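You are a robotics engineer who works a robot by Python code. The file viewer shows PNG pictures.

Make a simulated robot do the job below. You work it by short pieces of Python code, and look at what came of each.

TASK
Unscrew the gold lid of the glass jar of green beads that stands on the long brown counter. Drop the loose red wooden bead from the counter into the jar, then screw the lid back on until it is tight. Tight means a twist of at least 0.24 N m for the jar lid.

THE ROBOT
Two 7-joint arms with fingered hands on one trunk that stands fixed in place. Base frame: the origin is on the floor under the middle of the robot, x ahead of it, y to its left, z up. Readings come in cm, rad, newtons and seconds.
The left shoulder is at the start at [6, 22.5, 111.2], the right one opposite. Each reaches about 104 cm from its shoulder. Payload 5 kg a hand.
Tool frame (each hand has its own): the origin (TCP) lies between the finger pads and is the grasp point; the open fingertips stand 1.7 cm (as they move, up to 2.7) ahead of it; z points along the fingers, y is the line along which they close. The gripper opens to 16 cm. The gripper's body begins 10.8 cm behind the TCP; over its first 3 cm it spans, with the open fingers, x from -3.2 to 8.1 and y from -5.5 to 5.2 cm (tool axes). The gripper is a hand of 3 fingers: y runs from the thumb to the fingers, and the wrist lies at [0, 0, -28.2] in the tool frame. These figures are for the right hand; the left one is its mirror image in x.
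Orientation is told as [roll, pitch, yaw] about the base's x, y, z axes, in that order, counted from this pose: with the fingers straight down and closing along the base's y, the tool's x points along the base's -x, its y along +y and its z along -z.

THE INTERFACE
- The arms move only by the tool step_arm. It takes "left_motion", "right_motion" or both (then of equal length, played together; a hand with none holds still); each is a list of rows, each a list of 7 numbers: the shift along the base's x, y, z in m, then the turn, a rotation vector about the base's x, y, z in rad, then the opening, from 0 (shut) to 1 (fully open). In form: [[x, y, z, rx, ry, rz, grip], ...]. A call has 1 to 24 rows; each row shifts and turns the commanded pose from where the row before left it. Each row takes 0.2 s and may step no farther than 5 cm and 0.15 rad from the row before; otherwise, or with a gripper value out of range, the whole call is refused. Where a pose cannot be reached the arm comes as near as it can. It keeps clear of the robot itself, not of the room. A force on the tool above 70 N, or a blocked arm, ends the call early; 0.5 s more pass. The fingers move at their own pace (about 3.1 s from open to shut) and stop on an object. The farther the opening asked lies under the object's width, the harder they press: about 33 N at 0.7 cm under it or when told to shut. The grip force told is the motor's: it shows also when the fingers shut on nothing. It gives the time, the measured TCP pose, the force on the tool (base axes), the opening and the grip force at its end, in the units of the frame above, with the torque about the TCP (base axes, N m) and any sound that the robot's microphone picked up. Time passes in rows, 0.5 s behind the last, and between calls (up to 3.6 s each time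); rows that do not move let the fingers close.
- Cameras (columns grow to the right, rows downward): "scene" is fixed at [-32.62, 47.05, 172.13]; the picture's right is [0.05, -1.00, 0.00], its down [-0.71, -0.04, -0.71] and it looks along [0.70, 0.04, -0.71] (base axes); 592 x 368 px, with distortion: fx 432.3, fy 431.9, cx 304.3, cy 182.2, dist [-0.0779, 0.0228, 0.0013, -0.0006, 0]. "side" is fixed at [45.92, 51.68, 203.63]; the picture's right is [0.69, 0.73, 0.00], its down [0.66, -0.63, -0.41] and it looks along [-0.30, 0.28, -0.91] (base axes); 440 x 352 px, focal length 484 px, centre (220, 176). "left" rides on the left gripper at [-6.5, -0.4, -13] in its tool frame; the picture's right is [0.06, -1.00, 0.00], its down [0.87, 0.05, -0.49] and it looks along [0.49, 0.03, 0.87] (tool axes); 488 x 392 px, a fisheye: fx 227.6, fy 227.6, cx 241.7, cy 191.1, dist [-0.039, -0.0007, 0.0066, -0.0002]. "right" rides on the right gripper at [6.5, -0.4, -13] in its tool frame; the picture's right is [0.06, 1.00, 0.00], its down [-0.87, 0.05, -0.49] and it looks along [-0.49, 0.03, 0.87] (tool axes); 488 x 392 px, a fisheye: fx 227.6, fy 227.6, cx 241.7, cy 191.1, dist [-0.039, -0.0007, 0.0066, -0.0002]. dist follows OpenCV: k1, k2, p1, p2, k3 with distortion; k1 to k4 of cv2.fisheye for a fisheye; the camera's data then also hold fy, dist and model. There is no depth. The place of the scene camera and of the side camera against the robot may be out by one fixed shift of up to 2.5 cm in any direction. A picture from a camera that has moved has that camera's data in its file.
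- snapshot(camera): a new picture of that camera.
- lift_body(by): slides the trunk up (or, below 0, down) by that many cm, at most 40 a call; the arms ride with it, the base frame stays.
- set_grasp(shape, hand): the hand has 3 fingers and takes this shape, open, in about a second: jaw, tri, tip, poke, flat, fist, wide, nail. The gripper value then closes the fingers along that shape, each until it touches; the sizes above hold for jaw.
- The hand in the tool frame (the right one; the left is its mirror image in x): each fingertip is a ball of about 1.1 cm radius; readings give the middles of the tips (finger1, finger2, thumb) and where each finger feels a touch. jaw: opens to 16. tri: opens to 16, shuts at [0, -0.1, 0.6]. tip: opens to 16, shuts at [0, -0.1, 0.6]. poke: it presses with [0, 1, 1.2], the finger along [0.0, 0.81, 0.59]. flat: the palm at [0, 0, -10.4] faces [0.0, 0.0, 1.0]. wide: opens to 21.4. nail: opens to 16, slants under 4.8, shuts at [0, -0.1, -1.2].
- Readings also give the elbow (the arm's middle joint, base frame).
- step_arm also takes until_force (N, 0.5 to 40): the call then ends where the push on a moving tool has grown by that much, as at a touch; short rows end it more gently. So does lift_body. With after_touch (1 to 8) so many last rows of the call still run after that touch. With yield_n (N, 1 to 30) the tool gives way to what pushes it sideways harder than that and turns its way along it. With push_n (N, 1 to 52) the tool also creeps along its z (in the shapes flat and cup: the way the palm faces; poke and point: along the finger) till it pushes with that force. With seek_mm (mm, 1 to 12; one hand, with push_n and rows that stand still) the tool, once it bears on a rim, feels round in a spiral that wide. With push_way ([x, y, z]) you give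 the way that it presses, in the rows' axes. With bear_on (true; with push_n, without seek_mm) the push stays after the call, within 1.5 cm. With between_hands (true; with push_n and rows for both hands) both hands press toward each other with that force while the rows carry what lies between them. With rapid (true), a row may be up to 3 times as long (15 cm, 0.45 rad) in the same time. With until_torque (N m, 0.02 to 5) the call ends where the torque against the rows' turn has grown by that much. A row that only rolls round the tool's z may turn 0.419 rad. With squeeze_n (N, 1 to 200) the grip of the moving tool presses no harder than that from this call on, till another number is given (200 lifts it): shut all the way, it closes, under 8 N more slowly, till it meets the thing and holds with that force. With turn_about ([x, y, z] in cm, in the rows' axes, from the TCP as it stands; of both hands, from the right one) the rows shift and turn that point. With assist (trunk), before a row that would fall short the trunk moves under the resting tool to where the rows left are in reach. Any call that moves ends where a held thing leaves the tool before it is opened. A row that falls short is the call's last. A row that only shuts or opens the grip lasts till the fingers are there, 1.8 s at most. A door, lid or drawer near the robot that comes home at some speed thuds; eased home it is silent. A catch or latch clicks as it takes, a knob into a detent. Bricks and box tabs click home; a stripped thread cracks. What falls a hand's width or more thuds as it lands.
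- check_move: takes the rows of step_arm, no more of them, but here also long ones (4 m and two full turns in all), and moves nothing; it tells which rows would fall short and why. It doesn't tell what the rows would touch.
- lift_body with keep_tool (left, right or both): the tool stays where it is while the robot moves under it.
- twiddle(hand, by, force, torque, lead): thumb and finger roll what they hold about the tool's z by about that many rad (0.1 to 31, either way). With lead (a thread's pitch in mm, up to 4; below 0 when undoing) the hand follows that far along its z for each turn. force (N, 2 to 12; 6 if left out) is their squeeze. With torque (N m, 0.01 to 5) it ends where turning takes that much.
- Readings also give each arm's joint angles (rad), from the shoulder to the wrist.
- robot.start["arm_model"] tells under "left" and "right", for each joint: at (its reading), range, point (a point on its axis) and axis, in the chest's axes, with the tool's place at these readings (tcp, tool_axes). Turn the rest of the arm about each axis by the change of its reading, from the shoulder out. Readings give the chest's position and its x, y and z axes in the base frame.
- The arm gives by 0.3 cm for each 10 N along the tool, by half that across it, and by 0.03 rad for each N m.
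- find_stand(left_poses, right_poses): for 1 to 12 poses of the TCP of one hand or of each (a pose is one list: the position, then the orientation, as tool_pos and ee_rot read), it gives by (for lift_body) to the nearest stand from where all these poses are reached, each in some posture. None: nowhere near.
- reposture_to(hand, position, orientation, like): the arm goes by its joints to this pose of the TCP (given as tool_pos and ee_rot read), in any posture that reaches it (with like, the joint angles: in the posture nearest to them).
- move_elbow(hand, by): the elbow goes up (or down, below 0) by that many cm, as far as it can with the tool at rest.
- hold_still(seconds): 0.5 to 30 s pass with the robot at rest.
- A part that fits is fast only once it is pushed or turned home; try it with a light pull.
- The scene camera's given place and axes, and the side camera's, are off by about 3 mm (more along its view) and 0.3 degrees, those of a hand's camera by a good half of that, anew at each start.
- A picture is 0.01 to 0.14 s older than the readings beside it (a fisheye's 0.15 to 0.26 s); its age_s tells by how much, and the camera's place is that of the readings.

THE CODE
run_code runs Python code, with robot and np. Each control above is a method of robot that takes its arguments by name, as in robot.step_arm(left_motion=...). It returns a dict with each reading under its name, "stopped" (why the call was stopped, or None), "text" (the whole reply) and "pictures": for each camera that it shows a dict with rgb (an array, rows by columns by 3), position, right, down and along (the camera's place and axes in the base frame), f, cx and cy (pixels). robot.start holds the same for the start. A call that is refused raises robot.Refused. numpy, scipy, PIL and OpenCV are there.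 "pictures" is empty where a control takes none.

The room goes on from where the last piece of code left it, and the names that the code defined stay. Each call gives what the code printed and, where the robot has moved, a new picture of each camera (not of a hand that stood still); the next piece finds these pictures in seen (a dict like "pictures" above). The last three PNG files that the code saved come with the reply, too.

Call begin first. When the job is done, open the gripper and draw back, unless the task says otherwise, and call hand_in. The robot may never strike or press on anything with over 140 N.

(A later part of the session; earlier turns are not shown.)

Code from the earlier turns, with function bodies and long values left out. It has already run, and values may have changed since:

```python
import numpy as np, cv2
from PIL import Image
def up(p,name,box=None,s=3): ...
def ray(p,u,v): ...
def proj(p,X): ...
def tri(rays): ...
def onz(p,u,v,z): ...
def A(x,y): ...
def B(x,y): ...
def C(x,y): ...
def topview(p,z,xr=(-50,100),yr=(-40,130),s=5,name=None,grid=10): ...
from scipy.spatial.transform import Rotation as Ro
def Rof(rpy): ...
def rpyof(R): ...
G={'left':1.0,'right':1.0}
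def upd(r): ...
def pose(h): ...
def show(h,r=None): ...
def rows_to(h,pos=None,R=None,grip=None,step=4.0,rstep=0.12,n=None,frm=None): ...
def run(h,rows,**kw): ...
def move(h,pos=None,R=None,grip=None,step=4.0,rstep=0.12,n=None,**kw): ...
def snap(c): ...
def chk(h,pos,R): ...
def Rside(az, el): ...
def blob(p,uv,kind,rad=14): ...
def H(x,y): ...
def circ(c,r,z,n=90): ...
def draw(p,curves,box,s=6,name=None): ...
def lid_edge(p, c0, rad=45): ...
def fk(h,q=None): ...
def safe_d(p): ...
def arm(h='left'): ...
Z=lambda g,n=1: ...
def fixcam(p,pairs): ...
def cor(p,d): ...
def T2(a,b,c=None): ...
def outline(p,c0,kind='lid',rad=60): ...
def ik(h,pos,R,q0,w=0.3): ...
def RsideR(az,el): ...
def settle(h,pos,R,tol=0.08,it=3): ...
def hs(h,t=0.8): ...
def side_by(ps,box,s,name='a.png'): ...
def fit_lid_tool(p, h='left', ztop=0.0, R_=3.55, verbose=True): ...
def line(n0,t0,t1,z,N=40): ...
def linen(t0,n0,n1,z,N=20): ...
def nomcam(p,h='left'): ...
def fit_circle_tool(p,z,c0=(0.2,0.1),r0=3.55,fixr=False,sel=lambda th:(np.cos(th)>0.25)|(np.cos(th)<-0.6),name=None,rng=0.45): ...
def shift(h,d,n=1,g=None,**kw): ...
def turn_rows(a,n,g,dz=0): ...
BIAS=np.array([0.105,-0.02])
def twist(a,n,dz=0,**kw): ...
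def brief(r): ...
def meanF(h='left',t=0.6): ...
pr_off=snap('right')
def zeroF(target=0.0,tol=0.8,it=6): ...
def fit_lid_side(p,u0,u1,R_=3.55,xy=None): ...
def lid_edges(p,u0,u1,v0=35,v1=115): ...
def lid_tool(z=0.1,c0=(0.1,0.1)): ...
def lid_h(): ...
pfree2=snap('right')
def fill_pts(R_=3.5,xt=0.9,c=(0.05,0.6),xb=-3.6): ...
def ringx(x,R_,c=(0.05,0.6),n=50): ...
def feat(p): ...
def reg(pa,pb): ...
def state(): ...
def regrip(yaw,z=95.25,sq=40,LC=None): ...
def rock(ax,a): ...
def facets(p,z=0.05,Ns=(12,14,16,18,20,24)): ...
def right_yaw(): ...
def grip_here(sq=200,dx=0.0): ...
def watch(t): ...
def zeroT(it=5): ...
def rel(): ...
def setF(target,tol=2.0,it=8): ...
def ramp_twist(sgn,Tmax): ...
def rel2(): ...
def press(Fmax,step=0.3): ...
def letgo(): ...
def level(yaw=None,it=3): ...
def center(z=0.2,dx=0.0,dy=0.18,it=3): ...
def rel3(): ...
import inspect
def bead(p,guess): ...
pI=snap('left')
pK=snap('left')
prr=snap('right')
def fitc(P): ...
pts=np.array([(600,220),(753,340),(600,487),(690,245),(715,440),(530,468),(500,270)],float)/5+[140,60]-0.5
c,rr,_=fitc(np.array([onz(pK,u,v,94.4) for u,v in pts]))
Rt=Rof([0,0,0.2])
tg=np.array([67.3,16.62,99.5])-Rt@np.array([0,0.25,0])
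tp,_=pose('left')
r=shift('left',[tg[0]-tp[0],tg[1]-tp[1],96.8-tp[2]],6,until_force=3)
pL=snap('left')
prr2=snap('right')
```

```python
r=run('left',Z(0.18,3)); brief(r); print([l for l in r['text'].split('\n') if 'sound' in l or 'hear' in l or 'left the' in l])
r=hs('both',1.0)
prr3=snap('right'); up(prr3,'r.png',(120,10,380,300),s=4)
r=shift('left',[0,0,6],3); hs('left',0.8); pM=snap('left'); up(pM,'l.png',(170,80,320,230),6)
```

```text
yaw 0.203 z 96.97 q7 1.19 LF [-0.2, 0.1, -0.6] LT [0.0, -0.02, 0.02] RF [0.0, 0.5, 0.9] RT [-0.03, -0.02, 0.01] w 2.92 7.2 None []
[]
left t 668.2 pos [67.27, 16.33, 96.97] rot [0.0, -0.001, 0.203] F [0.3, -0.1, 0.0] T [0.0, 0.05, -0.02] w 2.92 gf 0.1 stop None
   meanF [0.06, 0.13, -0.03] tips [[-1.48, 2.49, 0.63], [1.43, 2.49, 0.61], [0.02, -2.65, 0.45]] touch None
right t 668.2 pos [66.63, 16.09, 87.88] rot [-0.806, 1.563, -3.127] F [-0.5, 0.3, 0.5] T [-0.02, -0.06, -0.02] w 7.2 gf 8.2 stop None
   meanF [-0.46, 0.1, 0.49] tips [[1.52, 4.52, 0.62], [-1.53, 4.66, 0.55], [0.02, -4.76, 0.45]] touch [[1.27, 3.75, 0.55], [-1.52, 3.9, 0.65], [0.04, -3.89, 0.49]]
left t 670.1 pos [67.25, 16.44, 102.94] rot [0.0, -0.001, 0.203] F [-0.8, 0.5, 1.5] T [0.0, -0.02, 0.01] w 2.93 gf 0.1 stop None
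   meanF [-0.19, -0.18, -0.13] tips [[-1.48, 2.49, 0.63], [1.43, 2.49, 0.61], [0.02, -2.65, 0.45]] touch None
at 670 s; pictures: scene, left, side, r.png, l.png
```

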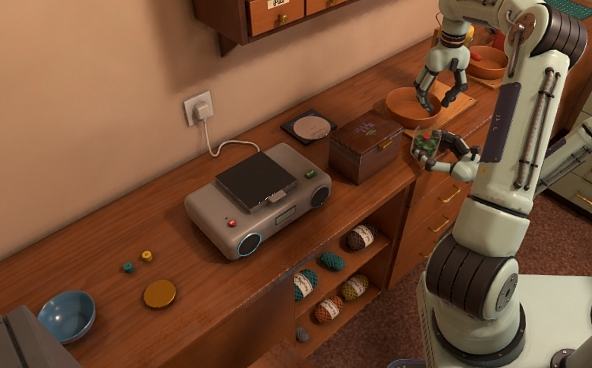

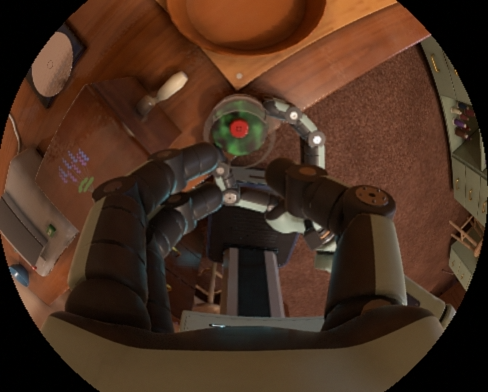

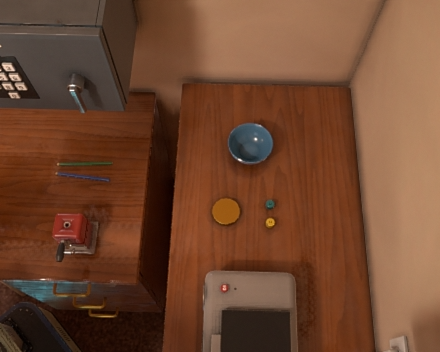

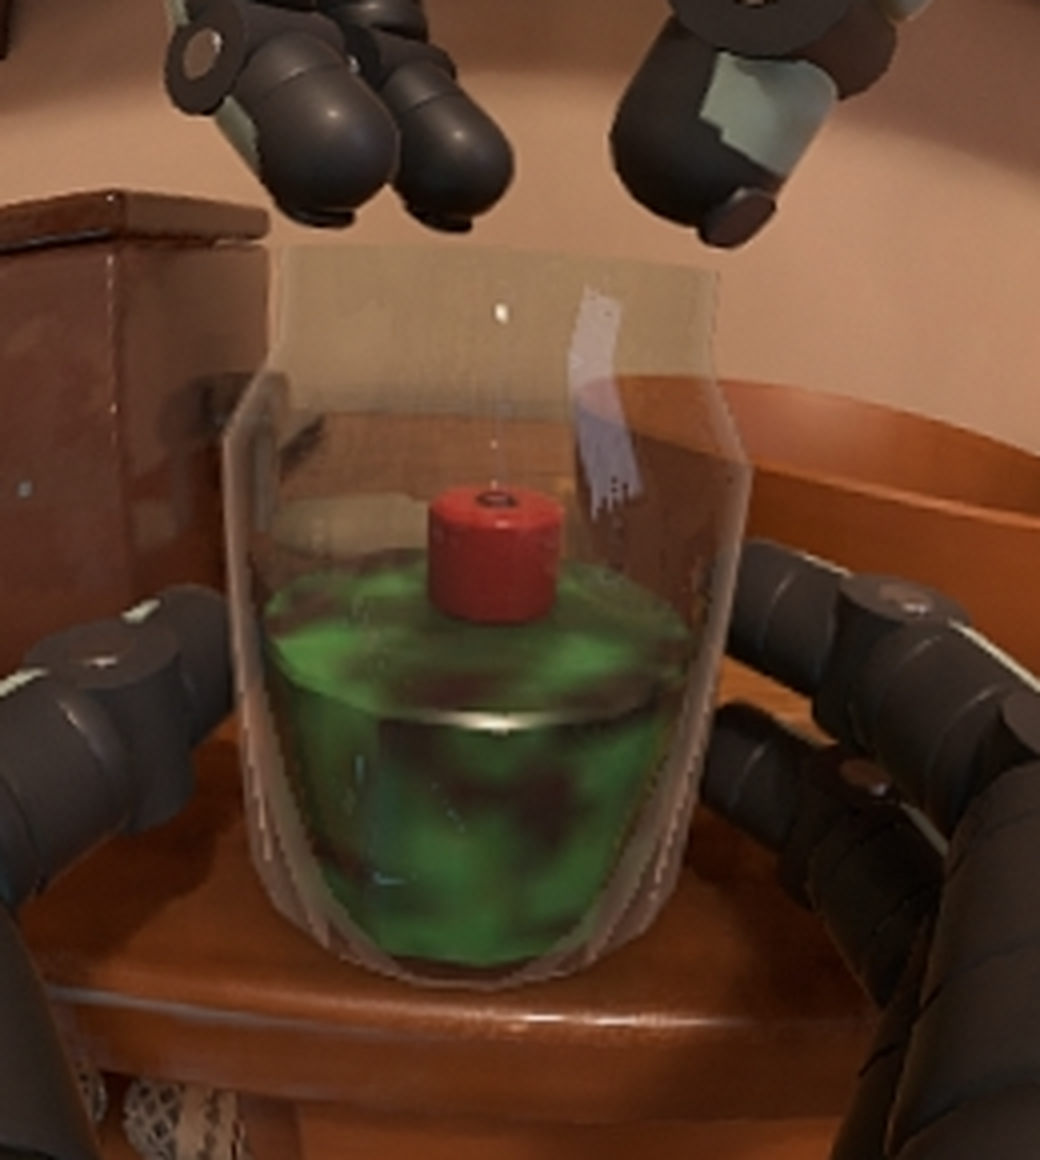

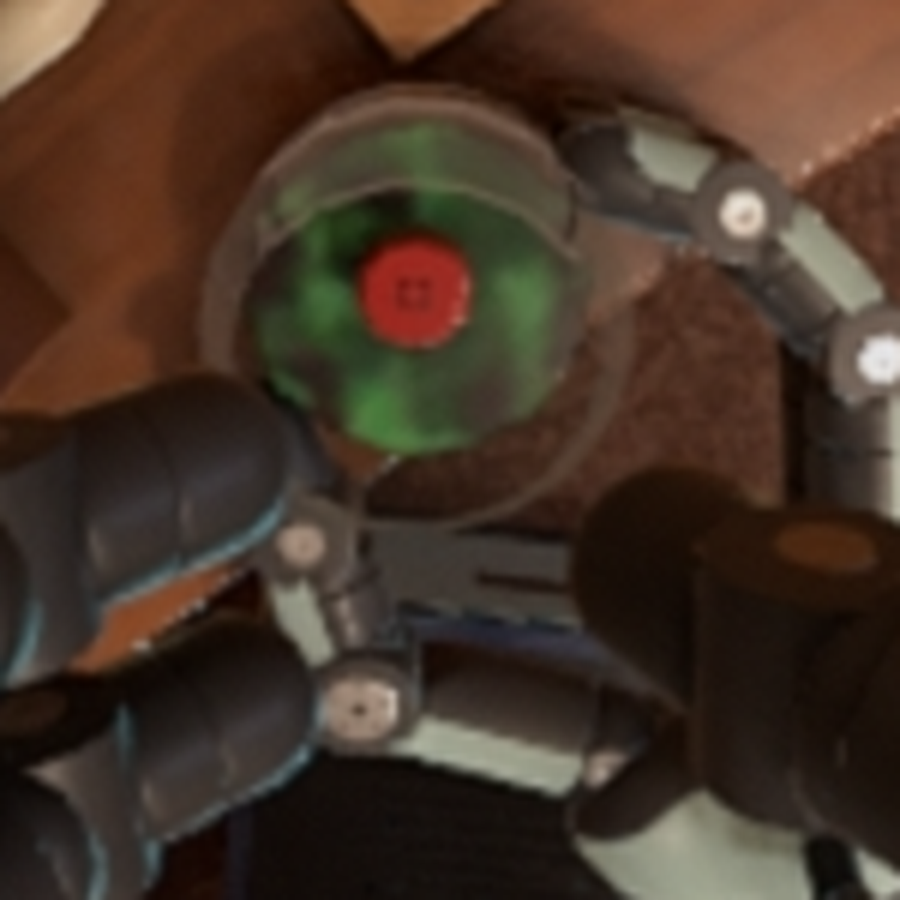

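```python
r=move('left',[66,19,107],Rof([0,0,0.2]),step=3)
r=move('left',[43,52,107],Rof([0,0,0.3]),step=4)
r=move('left',[18,80,105],Rof([0,0,0.4]),step=4); arm()
r=upd(robot.set_grasp(shape='jaw',hand='left')); G['left']=1.0
r=run('left',Z(0.56,2),squeeze_n=5)
r=move('left',[14.3,83.0,92],Rof([0,0,0.4]),step=3); hs('left',0.8); arm()
tp,Rt=pose('left')
c=lid_tool(z=tp[2]-85.25); print(c)
```

```text
left t 671.0 pos [65.89, 19.04, 106.95] rot [0.0, -0.001, 0.203] F [-0.2, 0.7, 0.2] T [0.0, -0.01, -0.03] w 2.93 gf 0.1 stop None
left t 673.7 pos [43.06, 52.28, 106.92] rot [-0.007, 0.004, 0.292] F [0.7, -0.2, 0.1] T [0.0, -0.02, -0.03] w 2.93 gf 0.1 stop None
left t 676.1 pos [17.96, 79.86, 105.13] rot [0.007, 0.003, 0.4] F [-0.2, -0.6, -0.4] T [-0.01, 0.0, -0.02] w 2.93 gf 0.0 stop None
  q [0.487, 0.379, -1.169, 1.408, -0.056, 1.452, -0.075] elbow [18.69, 45.32, 141.76] safe_d 44.9 chest [0.06, 0.02, 110.87]
left t 680.9 pos [14.45, 82.87, 91.81] rot [-0.001, -0.003, 0.407] F [0.4, 0.0, -1.1] T [-0.01, -0.04, -0.02] w 8.99 gf 0.0 stop None
left t 681.7 pos [14.45, 82.9, 91.8] rot [0.001, -0.003, 0.407] F [0.0, 0.1, 0.9] T [-0.01, 0.0, -0.01] w 8.99 gf 0.1 stop None
   meanF [0.08, -0.07, -0.1] tips [[-1.49, 5.49, 0.51], [1.58, 5.51, 0.67], [-0.07, -5.68, 0.55]] touch None
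  q [0.775, 0.569, -1.0, 1.457, 0.237, 1.213, -0.183] elbow [20.22, 51.34, 135.19] safe_d 41.9 chest [0.04, 0.06, 110.87]
[-0.019  0.405  3.536]
at 682 s; pictures: scene, left, side
```

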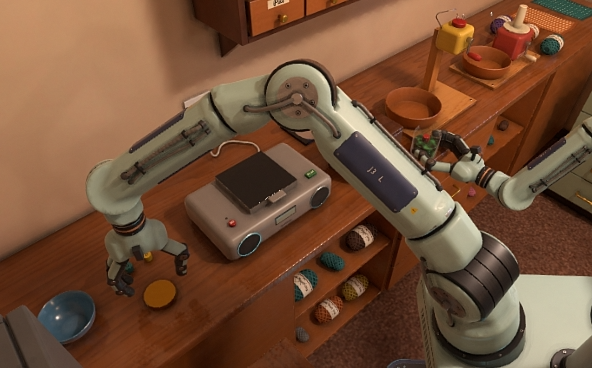

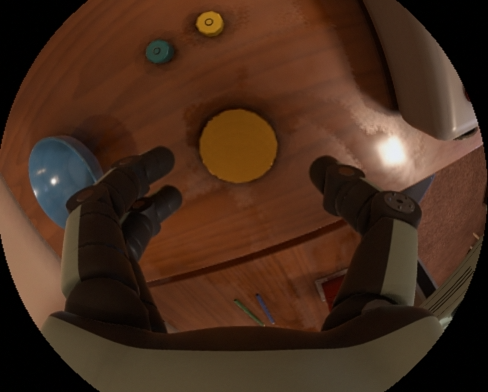

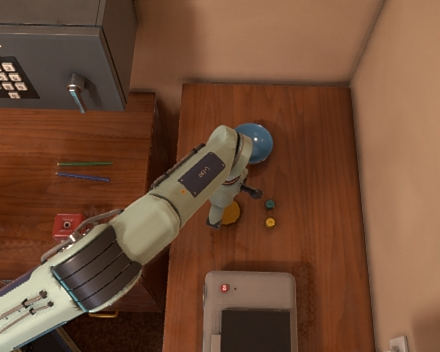

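```python
tp,Rt=pose('left')
shift('left',Rt@np.array([c[0]-BIAS[0],c[1]-BIAS[1]-0.18,0])*0.8+np.array([0,0,86.7-tp[2]]),3); hs('left',0.6)
level(); 
tp,Rt=pose('left'); c=center(z=tp[2]-85.25)
r=shift('left',[0,0,-1.1],6,until_force=2); hs('left',0.8)
tp,Rt=pose('left')
pl=snap('left')
for z in (0.4,0.6,0.8): print(z,fit_circle_tool(pl,z,c0=(0.1,0.15),rng=0.5)[0])
fit_circle_tool(pl,0.6,c0=(0.1,0.15),rng=0.5,name='l.png');
```

```text
left t 683.4 pos [14.51, 83.04, 86.79] rot [0.001, -0.003, 0.407] F [0.6, -0.3, 0.3] T [0.01, 0.03, -0.02] w 8.99 gf 0.0 stop None
   meanF [-0.05, 0.05, -0.09] tips [[-1.49, 5.49, 0.51], [1.58, 5.51, 0.67], [-0.07, -5.68, 0.55]] touch None
left t 683.9 pos [14.5, 83.04, 86.8] rot [0.001, -0.003, 0.407] F [0.3, 0.3, 0.7] T [-0.03, 0.02, 0.01] w 8.99 gf 0.0 stop None
centred [0.071 0.221 3.57 ]
left t 687.8 pos [14.39, 83.42, 85.77] rot [0.005, -0.003, 0.409] F [0.2, -0.8, 0.6] T [0.04, 0.0, 0.03] w 9.01 gf 0.1 stop None
   meanF [0.42, -0.42, 1.06] tips [[-1.49, 5.49, 0.51], [1.58, 5.51, 0.67], [-0.07, -5.68, 0.55]] touch [None, [1.84, 5.73, 1.79], None]
0.4 [ 0.052 -0.034  3.504]
0.6 [ 0.149 -0.029  3.557]
0.8 [ 0.246 -0.025  3.611]
at 688 s; pictures: scene, left, side, l.png
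```

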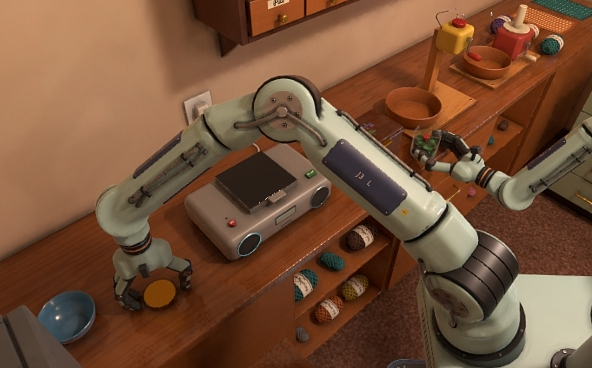

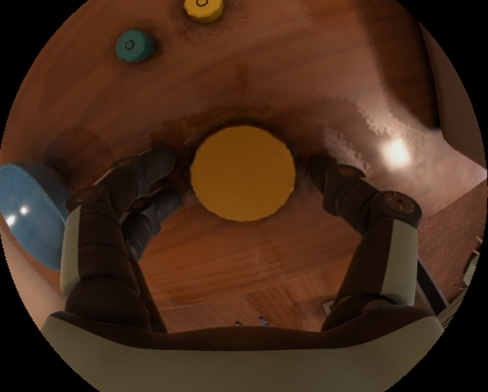

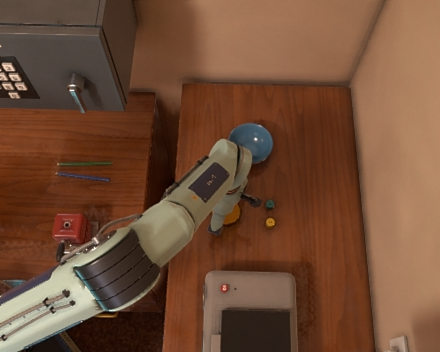

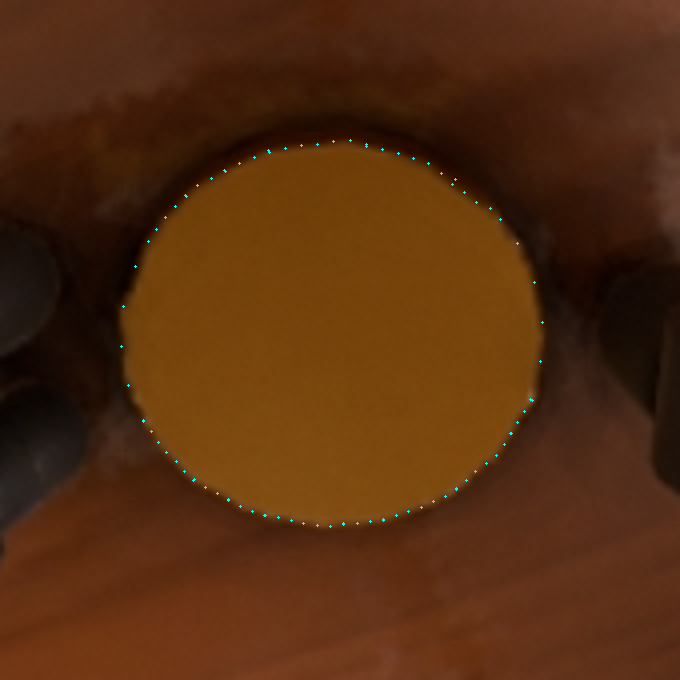

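```python
tp,Rt=pose('left')
shift('left',Rt@np.array([0.0,-0.16,0]),2)
run('left',Z(0.48,2),squeeze_n=6); show('left')
run('left',Z(0.3,4),squeeze_n=6); hs('left',0.8)
pl1=snap('left'); print(fit_circle_tool(pl1,0.6,c0=(0.1,0.15),rng=0.5)[0])
r=shift('left',[0,0,0.9],3); hs('left',1.0)
pl2=snap('left'); print(fit_circle_tool(pl2,0.6,c0=(0.1,0.15),rng=0.5)[0])
side_by([pl1,pl2],(160,100,330,250),4,'l.png')
```

```text
left t 690.3 pos [14.47, 83.22, 85.92] rot [0.003, -0.003, 0.409] F [-0.1, -0.2, 0.4] T [0.0, 0.0, 0.03] w 7.6 gf 0.2 stop None
left t 692.4 pos [14.46, 83.24, 85.89] rot [0.003, -0.003, 0.409] F [0.2, 0.1, 0.2] T [0.01, 0.0, 0.0] w 6.43 gf 6.4 stop None
   meanF [-0.02, 0.08, 0.46] tips [[-1.45, 4.26, 0.56], [1.54, 4.34, 0.64], [-0.07, -4.38, 0.42]] touch [[-1.25, 3.49, 0.67], [1.49, 3.52, 0.72], [0.08, -3.36, 0.45]]
[0.106 0.126 3.558]
left t 694.3 pos [14.36, 83.11, 86.71] rot [0.003, -0.003, 0.409] F [0.2, 0.7, 0.4] T [0.03, -0.04, 0.04] w 6.43 gf 5.8 stop None
   meanF [0.06, -0.19, -0.01] tips [[-1.45, 4.26, 0.56], [1.54, 4.34, 0.64], [-0.07, -4.38, 0.42]] touch [[-1.26, 3.44, 0.6], [1.33, 3.49, 0.55], [0.06, -3.4, 0.57]]
[0.103 0.126 3.555]
at 694 s; pictures: scene, left, side, l.png
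```

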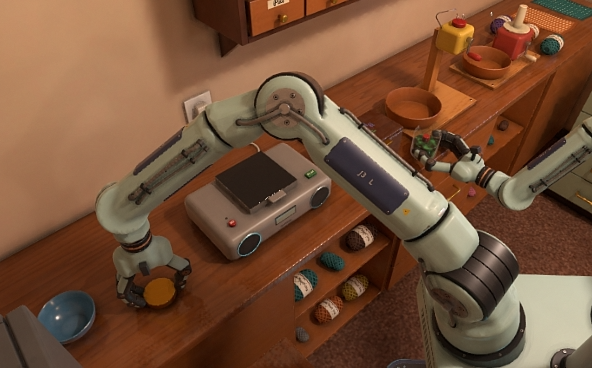

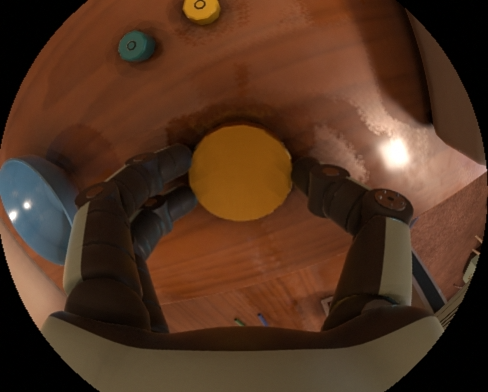

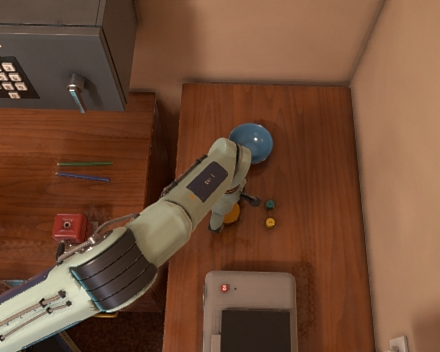

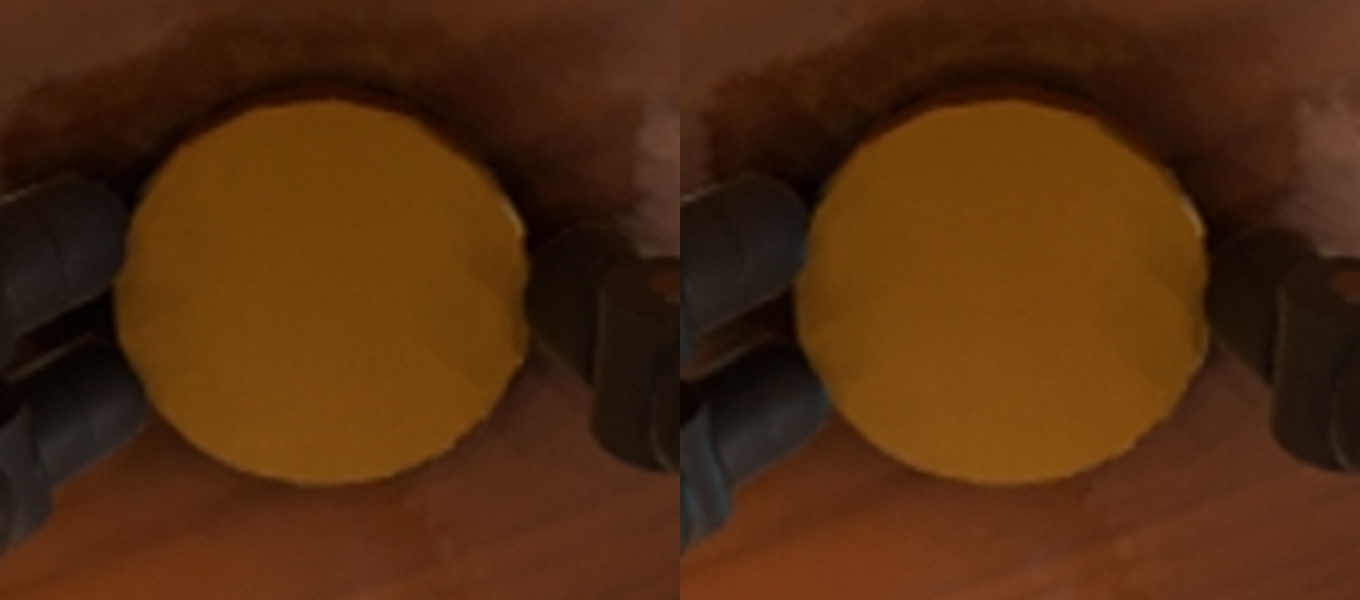

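```python
r=shift('left',[0,0,5],4); hs('left',1.0); print(lid_tool(0.6,(0.1,0.13)))
r=move('left',[17,80,105],Rof([0,0,0.45]),step=2.2); hs('left',0.6); c=lid_tool(0.6,(0.1,0.13)); print(c)
if abs(c[2]-3.555)<0.03 and abs(c[0]-0.1)<0.08:
    r=move('left',[44,52,106.5],Rof([0,0,0.65]),step=2.2)
    if not r['stopped']: r=move('left',[66.3,18,106],Rof([0,0,0.85]),step=2.2)
    if not r['stopped']: r=move('left',[67.45,16.5,100],Rof([0,0,0.85]),step=1.5)
    hs('both',0.8); arm(); print(lid_tool(0.6,(0.1,0.13)))
    pr=snap('right'); up(pr,'r.png',(140,0,360,200),5)
```

```text
left t 696.6 pos [14.51, 83.1, 91.8] rot [-0.005, -0.001, 0.409] F [-0.2, 0.7, -0.3] T [0.03, -0.02, -0.03] w 6.43 gf 5.8 stop None
   meanF [0.26, 0.06, 0.2] tips [[-1.45, 4.26, 0.56], [1.54, 4.34, 0.64], [-0.07, -4.38, 0.42]] touch [[-1.15, 3.34, 0.57], [1.35, 3.52, 0.56], [0.06, -3.39, 0.48]]
[0.102 0.12  3.551]
left t 698.5 pos [16.94, 79.85, 105.09] rot [0.0, -0.002, 0.443] F [0.5, -0.1, 0.8] T [-0.03, 0.01, 0.0] w 6.43 gf 6.4 stop None
left t 699.1 pos [16.94, 79.84, 105.07] rot [-0.001, 0.0, 0.443] F [-0.3, 0.2, -0.8] T [0.01, 0.03, 0.01] w 6.43 gf 5.7 stop None
   meanF [-0.22, 0.05, -0.16] tips [[-1.45, 4.26, 0.56], [1.54, 4.34, 0.64], [-0.07, -4.38, 0.42]] touch [[-1.14, 3.39, 0.55], [1.33, 3.53, 0.63], [0.1, -3.42, 0.56]]
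[0.108 0.129 3.557]
left t 703.2 pos [43.99, 52.12, 106.42] rot [0.0, 0.006, 0.654] F [0.0, -0.2, 0.2] T [-0.02, -0.05, -0.01] w 6.43 gf 6.2 stop None
left t 707.4 pos [66.04, 17.89, 106.16] rot [0.008, -0.005, 0.845] F [-0.6, -0.4, 1.0] T [0.01, 0.01, 0.02] w 6.43 gf 6.2 stop None
left t 708.8 pos [67.69, 16.45, 99.9] rot [-0.005, -0.003, 0.855] F [0.9, -0.5, -0.3] T [0.03, -0.01, -0.03] w 6.43 gf 6.4 stop None
left t 709.6 pos [67.69, 16.46, 99.95] rot [-0.005, -0.003, 0.855] F [0.5, 0.0, 0.4] T [-0.01, -0.02, 0.0] w 6.43 gf 6.0 stop None
   meanF [-0.09, 0.07, -0.19] tips [[-1.45, 4.26, 0.56], [1.54, 4.34, 0.64], [-0.07, -4.38, 0.42]] touch [[-1.33, 3.4, 0.66], [1.42, 3.44, 0.6], [0.12, -3.39, 0.57]]
right t 709.6 pos [66.63, 16.09, 87.88] rot [-0.815, 1.562, -3.137] F [-0.2, 0.3, 1.2] T [-0.03, -0.11, 0.0] w 7.2 gf 7.9 stop None
   meanF [-0.38, 0.4, 0.76] tips [[1.52, 4.52, 0.62], [-1.53, 4.66, 0.55], [0.02, -4.76, 0.45]] touch [[1.29, 3.71, 0.53], [-1.52, 3.92, 0.58], [0.0, -3.93, 0.5]]
  q [-0.798, 1.107, -1.292, 1.346, 0.279, 1.527, 1.602] elbow [34.42, 6.51, 134.96] safe_d 83.0 chest [0.07, 0.02, 111.04]
[0.184 0.105 3.536]
at 710 s; pictures: scene, left, side, r.png
```

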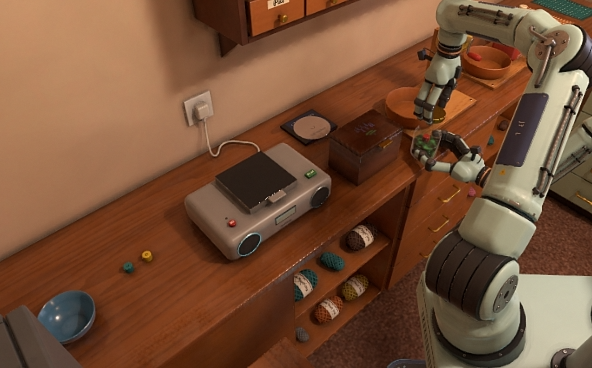

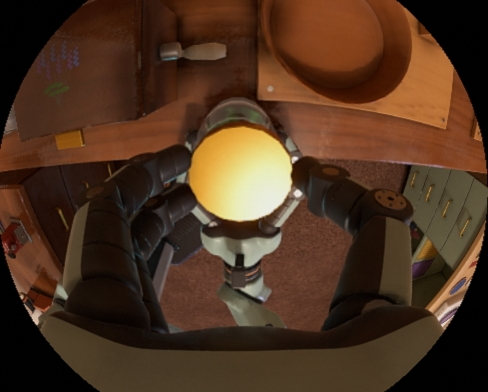

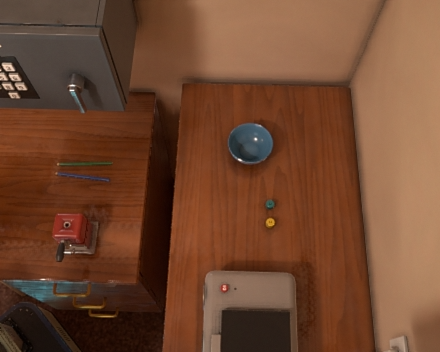

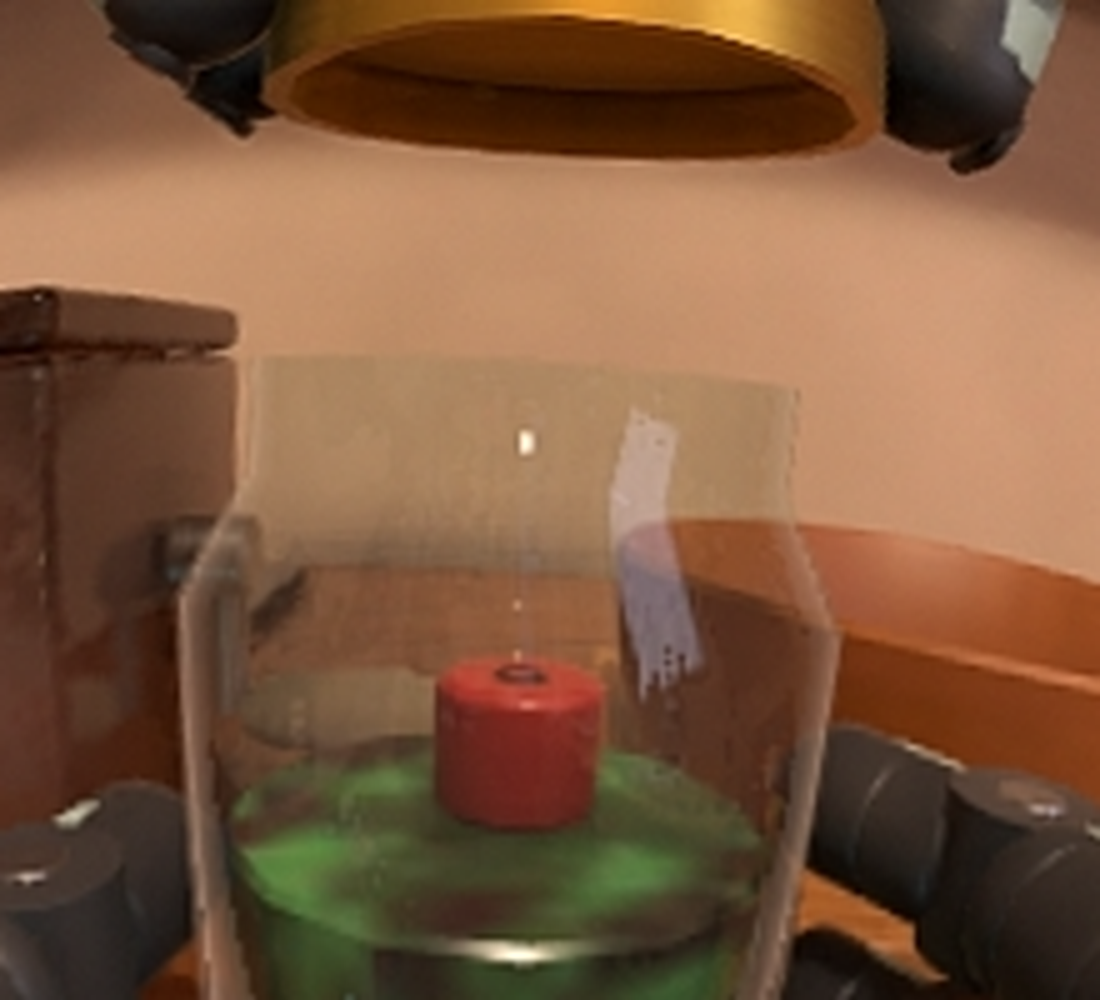

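```python
r=move('left',[67.5,16.5,97.0],Rof([0,0,0.85]),step=0.8); hs('both',0.8); level(); hs('left',0.6)
prA=snap('right'); plA=snap('left')
up(prA,'r.png',(170,20,330,130),7); up(plA,'l.png',(170,90,320,230),7)
pics=[k for k,v in globals().items() if isinstance(v,dict) and 'rgb' in v]
for k in pics:
    v=globals()[k]
    if np.linalg.norm(np.array(v['position'])-np.array(prA['position']))<1.5: print(k,np.round(v['position'],2),end='; ')
print()
```

```text
left t 710.8 pos [67.3, 16.64, 97.05] rot [-0.001, 0.004, 0.852] F [0.0, 0.0, 0.2] T [0.02, -0.01, 0.01] w 6.43 gf 6.0 stop None
left t 711.6 pos [67.3, 16.63, 97.09] rot [-0.001, 0.004, 0.852] F [0.5, 0.1, -0.2] T [0.01, 0.02, 0.0] w 6.43 gf 5.4 stop None
   meanF [0.48, -0.01, -0.14] tips [[-1.45, 4.26, 0.56], [1.54, 4.34, 0.64], [-0.07, -4.38, 0.42]] touch [[-1.19, 3.45, 0.61], [1.4, 3.37, 0.57], [0.07, -3.44, 0.48]]
right t 711.6 pos [66.63, 16.09, 87.88] rot [-0.814, 1.563, -3.135] F [-0.2, 0.6, 0.0] T [-0.03, -0.04, -0.03] w 7.2 gf 7.9 stop None
   meanF [-0.44, 0.45, 0.97] tips [[1.52, 4.52, 0.62], [-1.53, 4.66, 0.55], [0.02, -4.76, 0.45]] touch [[1.29, 3.68, 0.55], [-1.44, 3.93, 0.6], [0.04, -3.97, 0.53]]
left t 713.1 pos [67.33, 16.62, 97.08] rot [-0.008, -0.002, 0.853] F [-0.1, -0.2, 0.0] T [0.03, 0.01, 0.01] w 6.43 gf 6.2 stop None
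left t 713.7 pos [67.33, 16.63, 97.07] rot [-0.008, -0.003, 0.853] F [-0.1, 0.2, -0.6] T [0.0, -0.04, -0.02] w 6.43 gf 5.8 stop None
   meanF [-0.02, 0.18, -0.17] tips [[-1.45, 4.26, 0.56], [1.54, 4.34, 0.64], [-0.07, -4.38, 0.42]] touch [[-1.28, 3.39, 0.62], [1.33, 3.41, 0.64], [0.14, -3.43, 0.44]]
pr [57.57  6.98 94.49]; pr0 [57.55  6.81 94.69]; pr1 [57.4   6.78 94.61]; pr_off [57.51  6.88 94.71]; pr_open [57.55  6.85 94.72]; pfree [57.47  6.81 94.53]; pa_r [57.55  7.03 94.59]; pb_r [57.51  6.71 94.52]; pfree2 [57.51  6.76 94.52]; pstand [57.49  6.72 94.53]; pjar [57.59  7.   94.48]; prr [57.57  6.97 94.49]; prr2 [57.57  6.97 94.49]; prr3 [57.57  6.97 94.49]; prA [57.57  6.98 94.49]; 
at 714 s; pictures: scene, left, side, r.png, l.png
```

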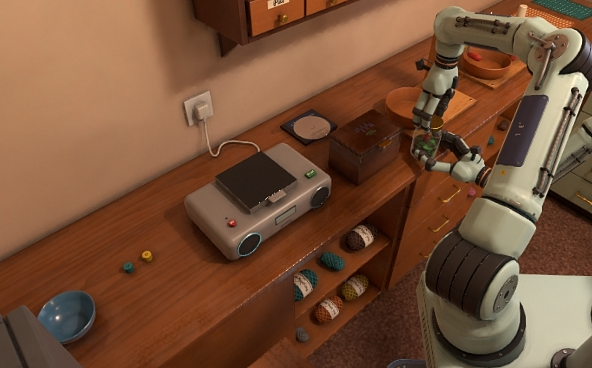

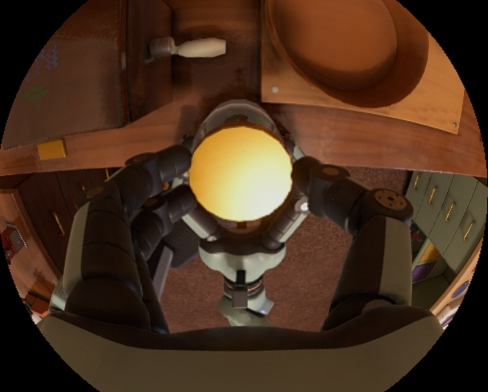

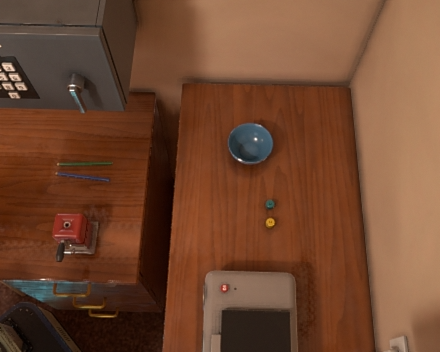

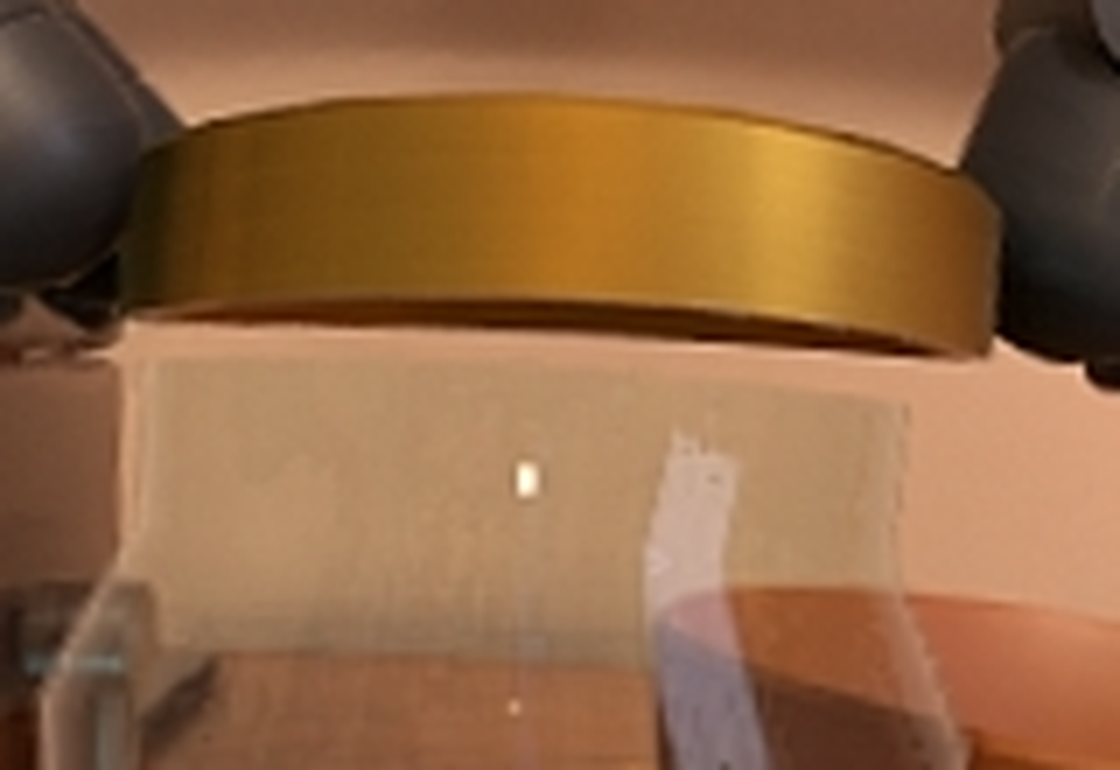

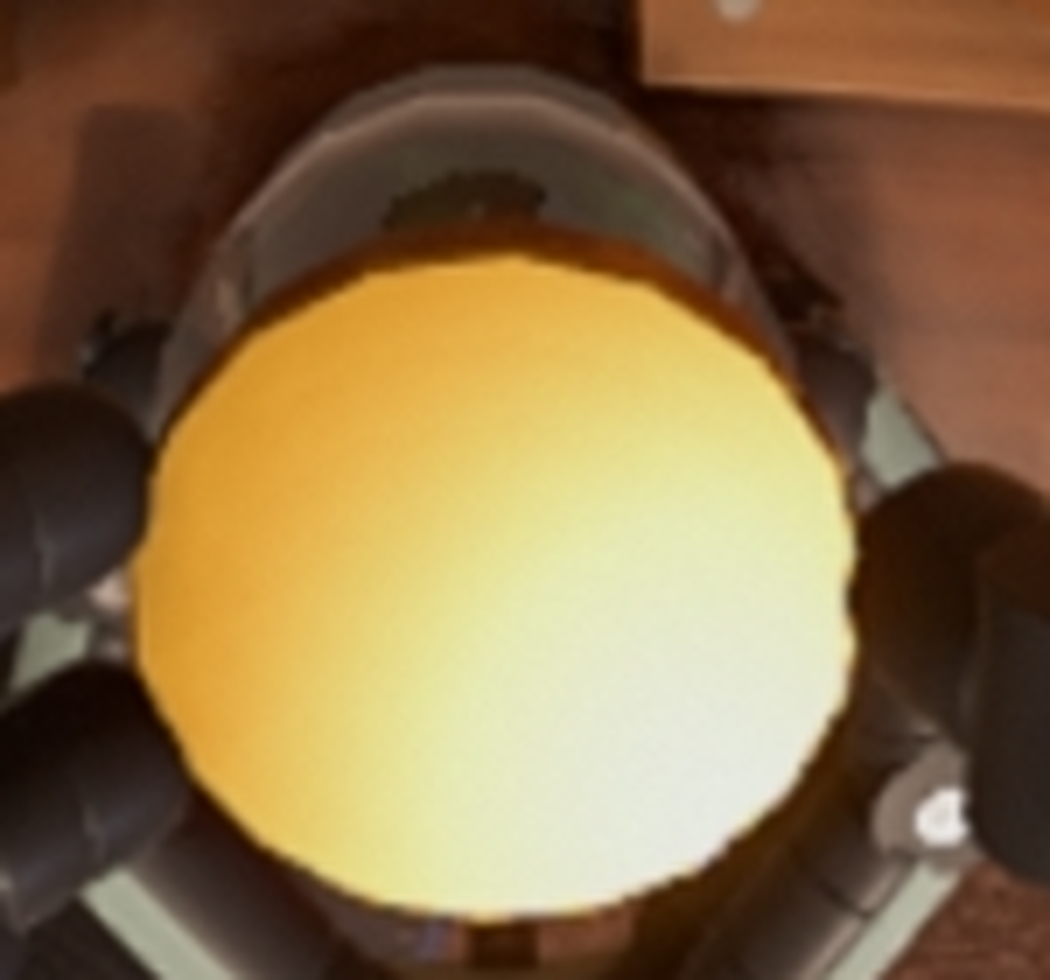

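```python
Rr=pose('right')[1]; print(Rr.round(3))
shift('left',-0.25*Rr[:,1]*[1,1,0]+[0,0,-0.1],2); hs('left',0.8)
prA=snap('right'); plA=snap('left')
up(prA,'r.png',(178,50,218,95),20); up(prA,'r2.png',(282,50,322,95),20)
print(reg(pr_off,prA))
for k in ('pfree','pfree2','pa_r','pb_r','pr_off'):
    print(k,fit_lid_side(globals()[k],198,300),reg(pr_off,globals()[k]))
side_by([prA,pfree2,pr_off],(175,25,325,125),4,'l.png')
```

```text
[[ 0.01   0.733  0.68 ]
 [ 0.    -0.68   0.733]
 [ 1.    -0.007 -0.007]]
left t 715.3 pos [67.3, 16.64, 96.85] rot [-0.006, -0.003, 0.854] F [0.0, 0.7, 0.7] T [-0.02, 0.01, 0.0] w 6.43 gf 5.8 stop None
   meanF [-0.25, -0.12, 0.03] tips [[-1.45, 4.26, 0.56], [1.54, 4.34, 0.64], [-0.07, -4.38, 0.42]] touch [[-1.21, 3.36, 0.63], [1.36, 3.36, 0.56], [0.08, -3.49, 0.5]]
spin 0.015 ty -0.018 tz 0.023 shift [ 0.06 -0.14 -0.15]
pfree (array([ 7.523e+00,  9.800e-02,  6.000e-01, -2.500e-02,  1.000e-03,
        1.375e+00]), np.float64(0.1)) spin 0.004 ty -0.005 tz 0.021 shift [ 0.05  0.02 -0.03]
pfree2 (array([ 7.547e+00,  9.500e-02,  6.000e-01, -2.800e-02, -1.000e-03,
        1.362e+00]), np.float64(0.12)) spin 0.002 ty -0.008 tz 0.027 shift [ 0.06 -0.03 -0.01]
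pa_r (array([ 7.367e+00,  9.400e-02,  6.000e-01, -3.000e-03,  1.300e-02,
        1.377e+00]), np.float64(0.12)) spin -0.013 ty -0.010 tz 0.029 shift [ 0.07 -0.04 -0.17]
pb_r (array([ 7.553,  0.087,  0.6  , -0.026, -0.011,  1.387]), np.float64(0.12)) spin -0.007 ty -0.005 tz 0.012 shift [ 0.05 -0.07 -0.02]
pr_off (array([ 7.35 ,  0.102,  0.6  , -0.017, -0.028,  1.408]), np.float64(0.12)) spin 0.000 ty 0.000 tz 0.000 shift [0. 0. 0.]
at 715 s; pictures: scene, side, r.png, r2.png, l.png
```

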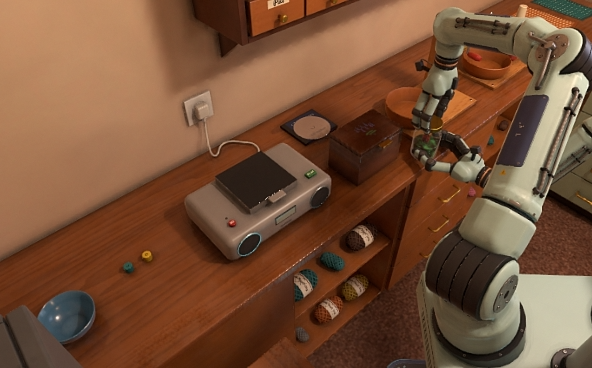

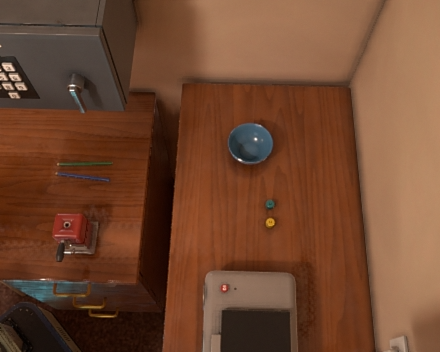

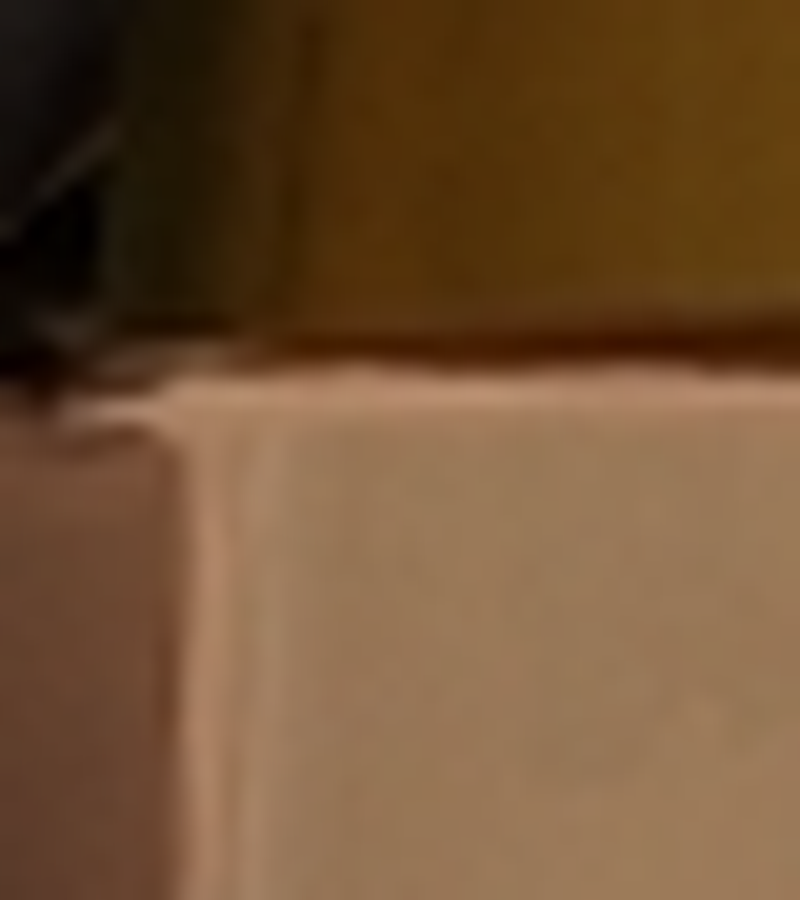

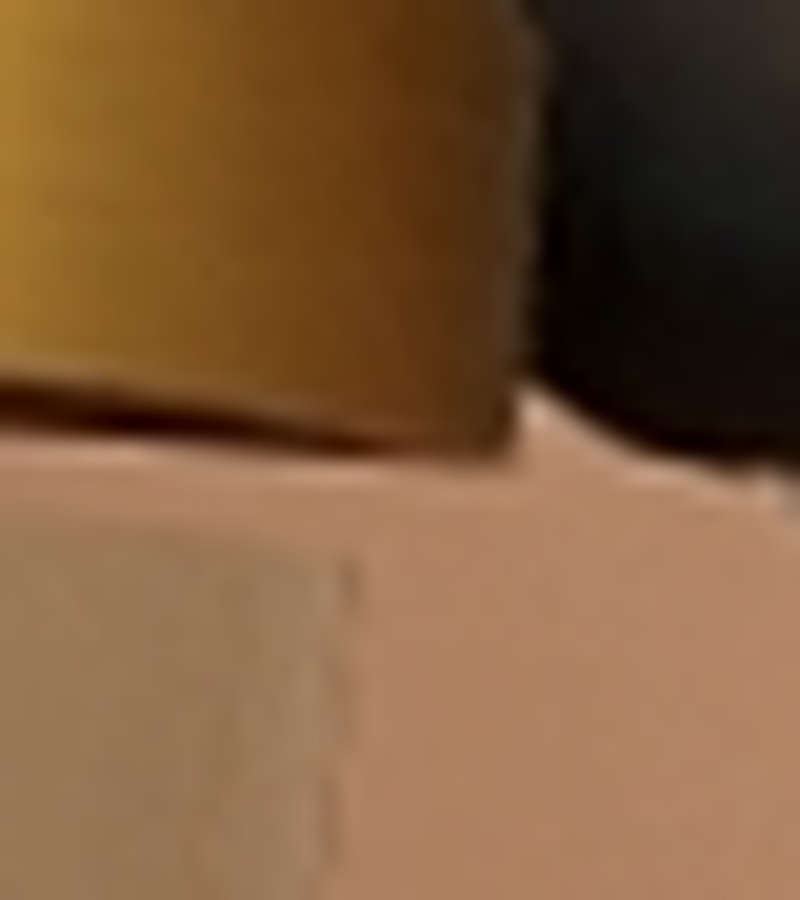

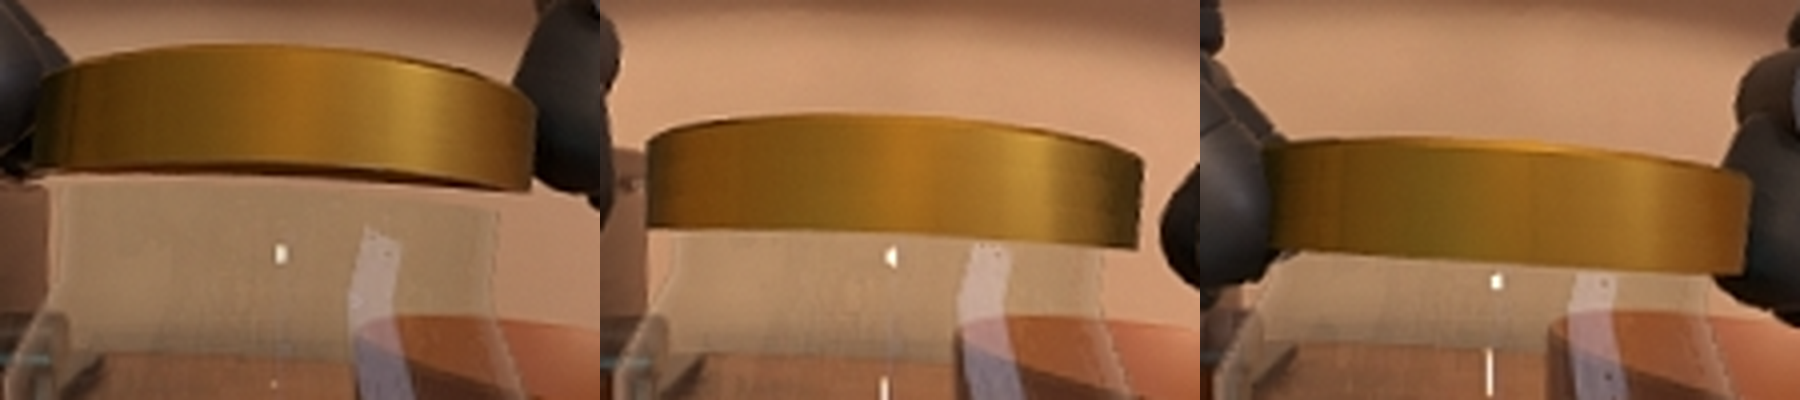

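```python
run('right',Z(0.53,2)); 
hr_=Rr[:,2]*[1,1,0]; hr_/=np.linalg.norm(hr_)
# right side (cam +y) down by 0.010 rad: rotation about hr
v=Ro.from_rotvec(0.010*hr_).apply(Rr[:,1]); print(v)
sg=1 if v[2]<Rr[2,1] else -1
run('left',[[*(-0.06*hr_/100),*(sg*0.010*hr_),G['left']]]+Z(G['left'],1)); hs('both',0.8)
prB=snap('right')
def corners(p,name,v0=50):
    a=Image.fromarray(p['rgb']).crop((176,v0,206,v0+40)).resize((600,800),Image.LANCZOS)
    b=Image.fromarray(p['rgb']).crop((286,v0,316,v0+40)).resize((600,800),Image.LANCZOS)
    im=Image.new('RGB',(1200,800)); im.paste(a,(0,0)); im.paste(b,(600,0)); im.save(name)
corners(prB,'r.png'); up(prB,'r2.png',(170,20,330,130),7); print(reg(pr_off,prB))
```

```text
[ 0.73278807 -0.68024082 -0.01714827]
left t 718.0 pos [67.3, 16.65, 96.83] rot [0.008, -0.003, 0.856] F [0.3, 0.3, 0.5] T [0.03, -0.02, 0.0] w 6.43 gf 6.0 stop None
   meanF [0.21, -0.31, -0.29] tips [[-1.45, 4.26, 0.56], [1.54, 4.34, 0.64], [-0.07, -4.38, 0.42]] touch [[-1.21, 3.38, 0.57], [1.42, 3.39, 0.59], [0.06, -3.33, 0.51]]
right t 718.0 pos [66.64, 16.08, 87.86] rot [-0.902, 1.559, 3.06] F [0.8, -0.3, -0.3] T [0.01, -0.05, -0.03] w 8.42 gf 0.0 stop None
   meanF [-0.13, 0.2, 0.26] tips [[1.51, 5.25, 0.58], [-1.46, 5.27, 0.63], [-0.05, -5.42, 0.53]] touch None
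spin 0.015 ty -0.020 tz 0.021 shift [ 0.08 -0.15 -0.15]
at 718 s; pictures: scene, right, side, r.png, r2.png
```

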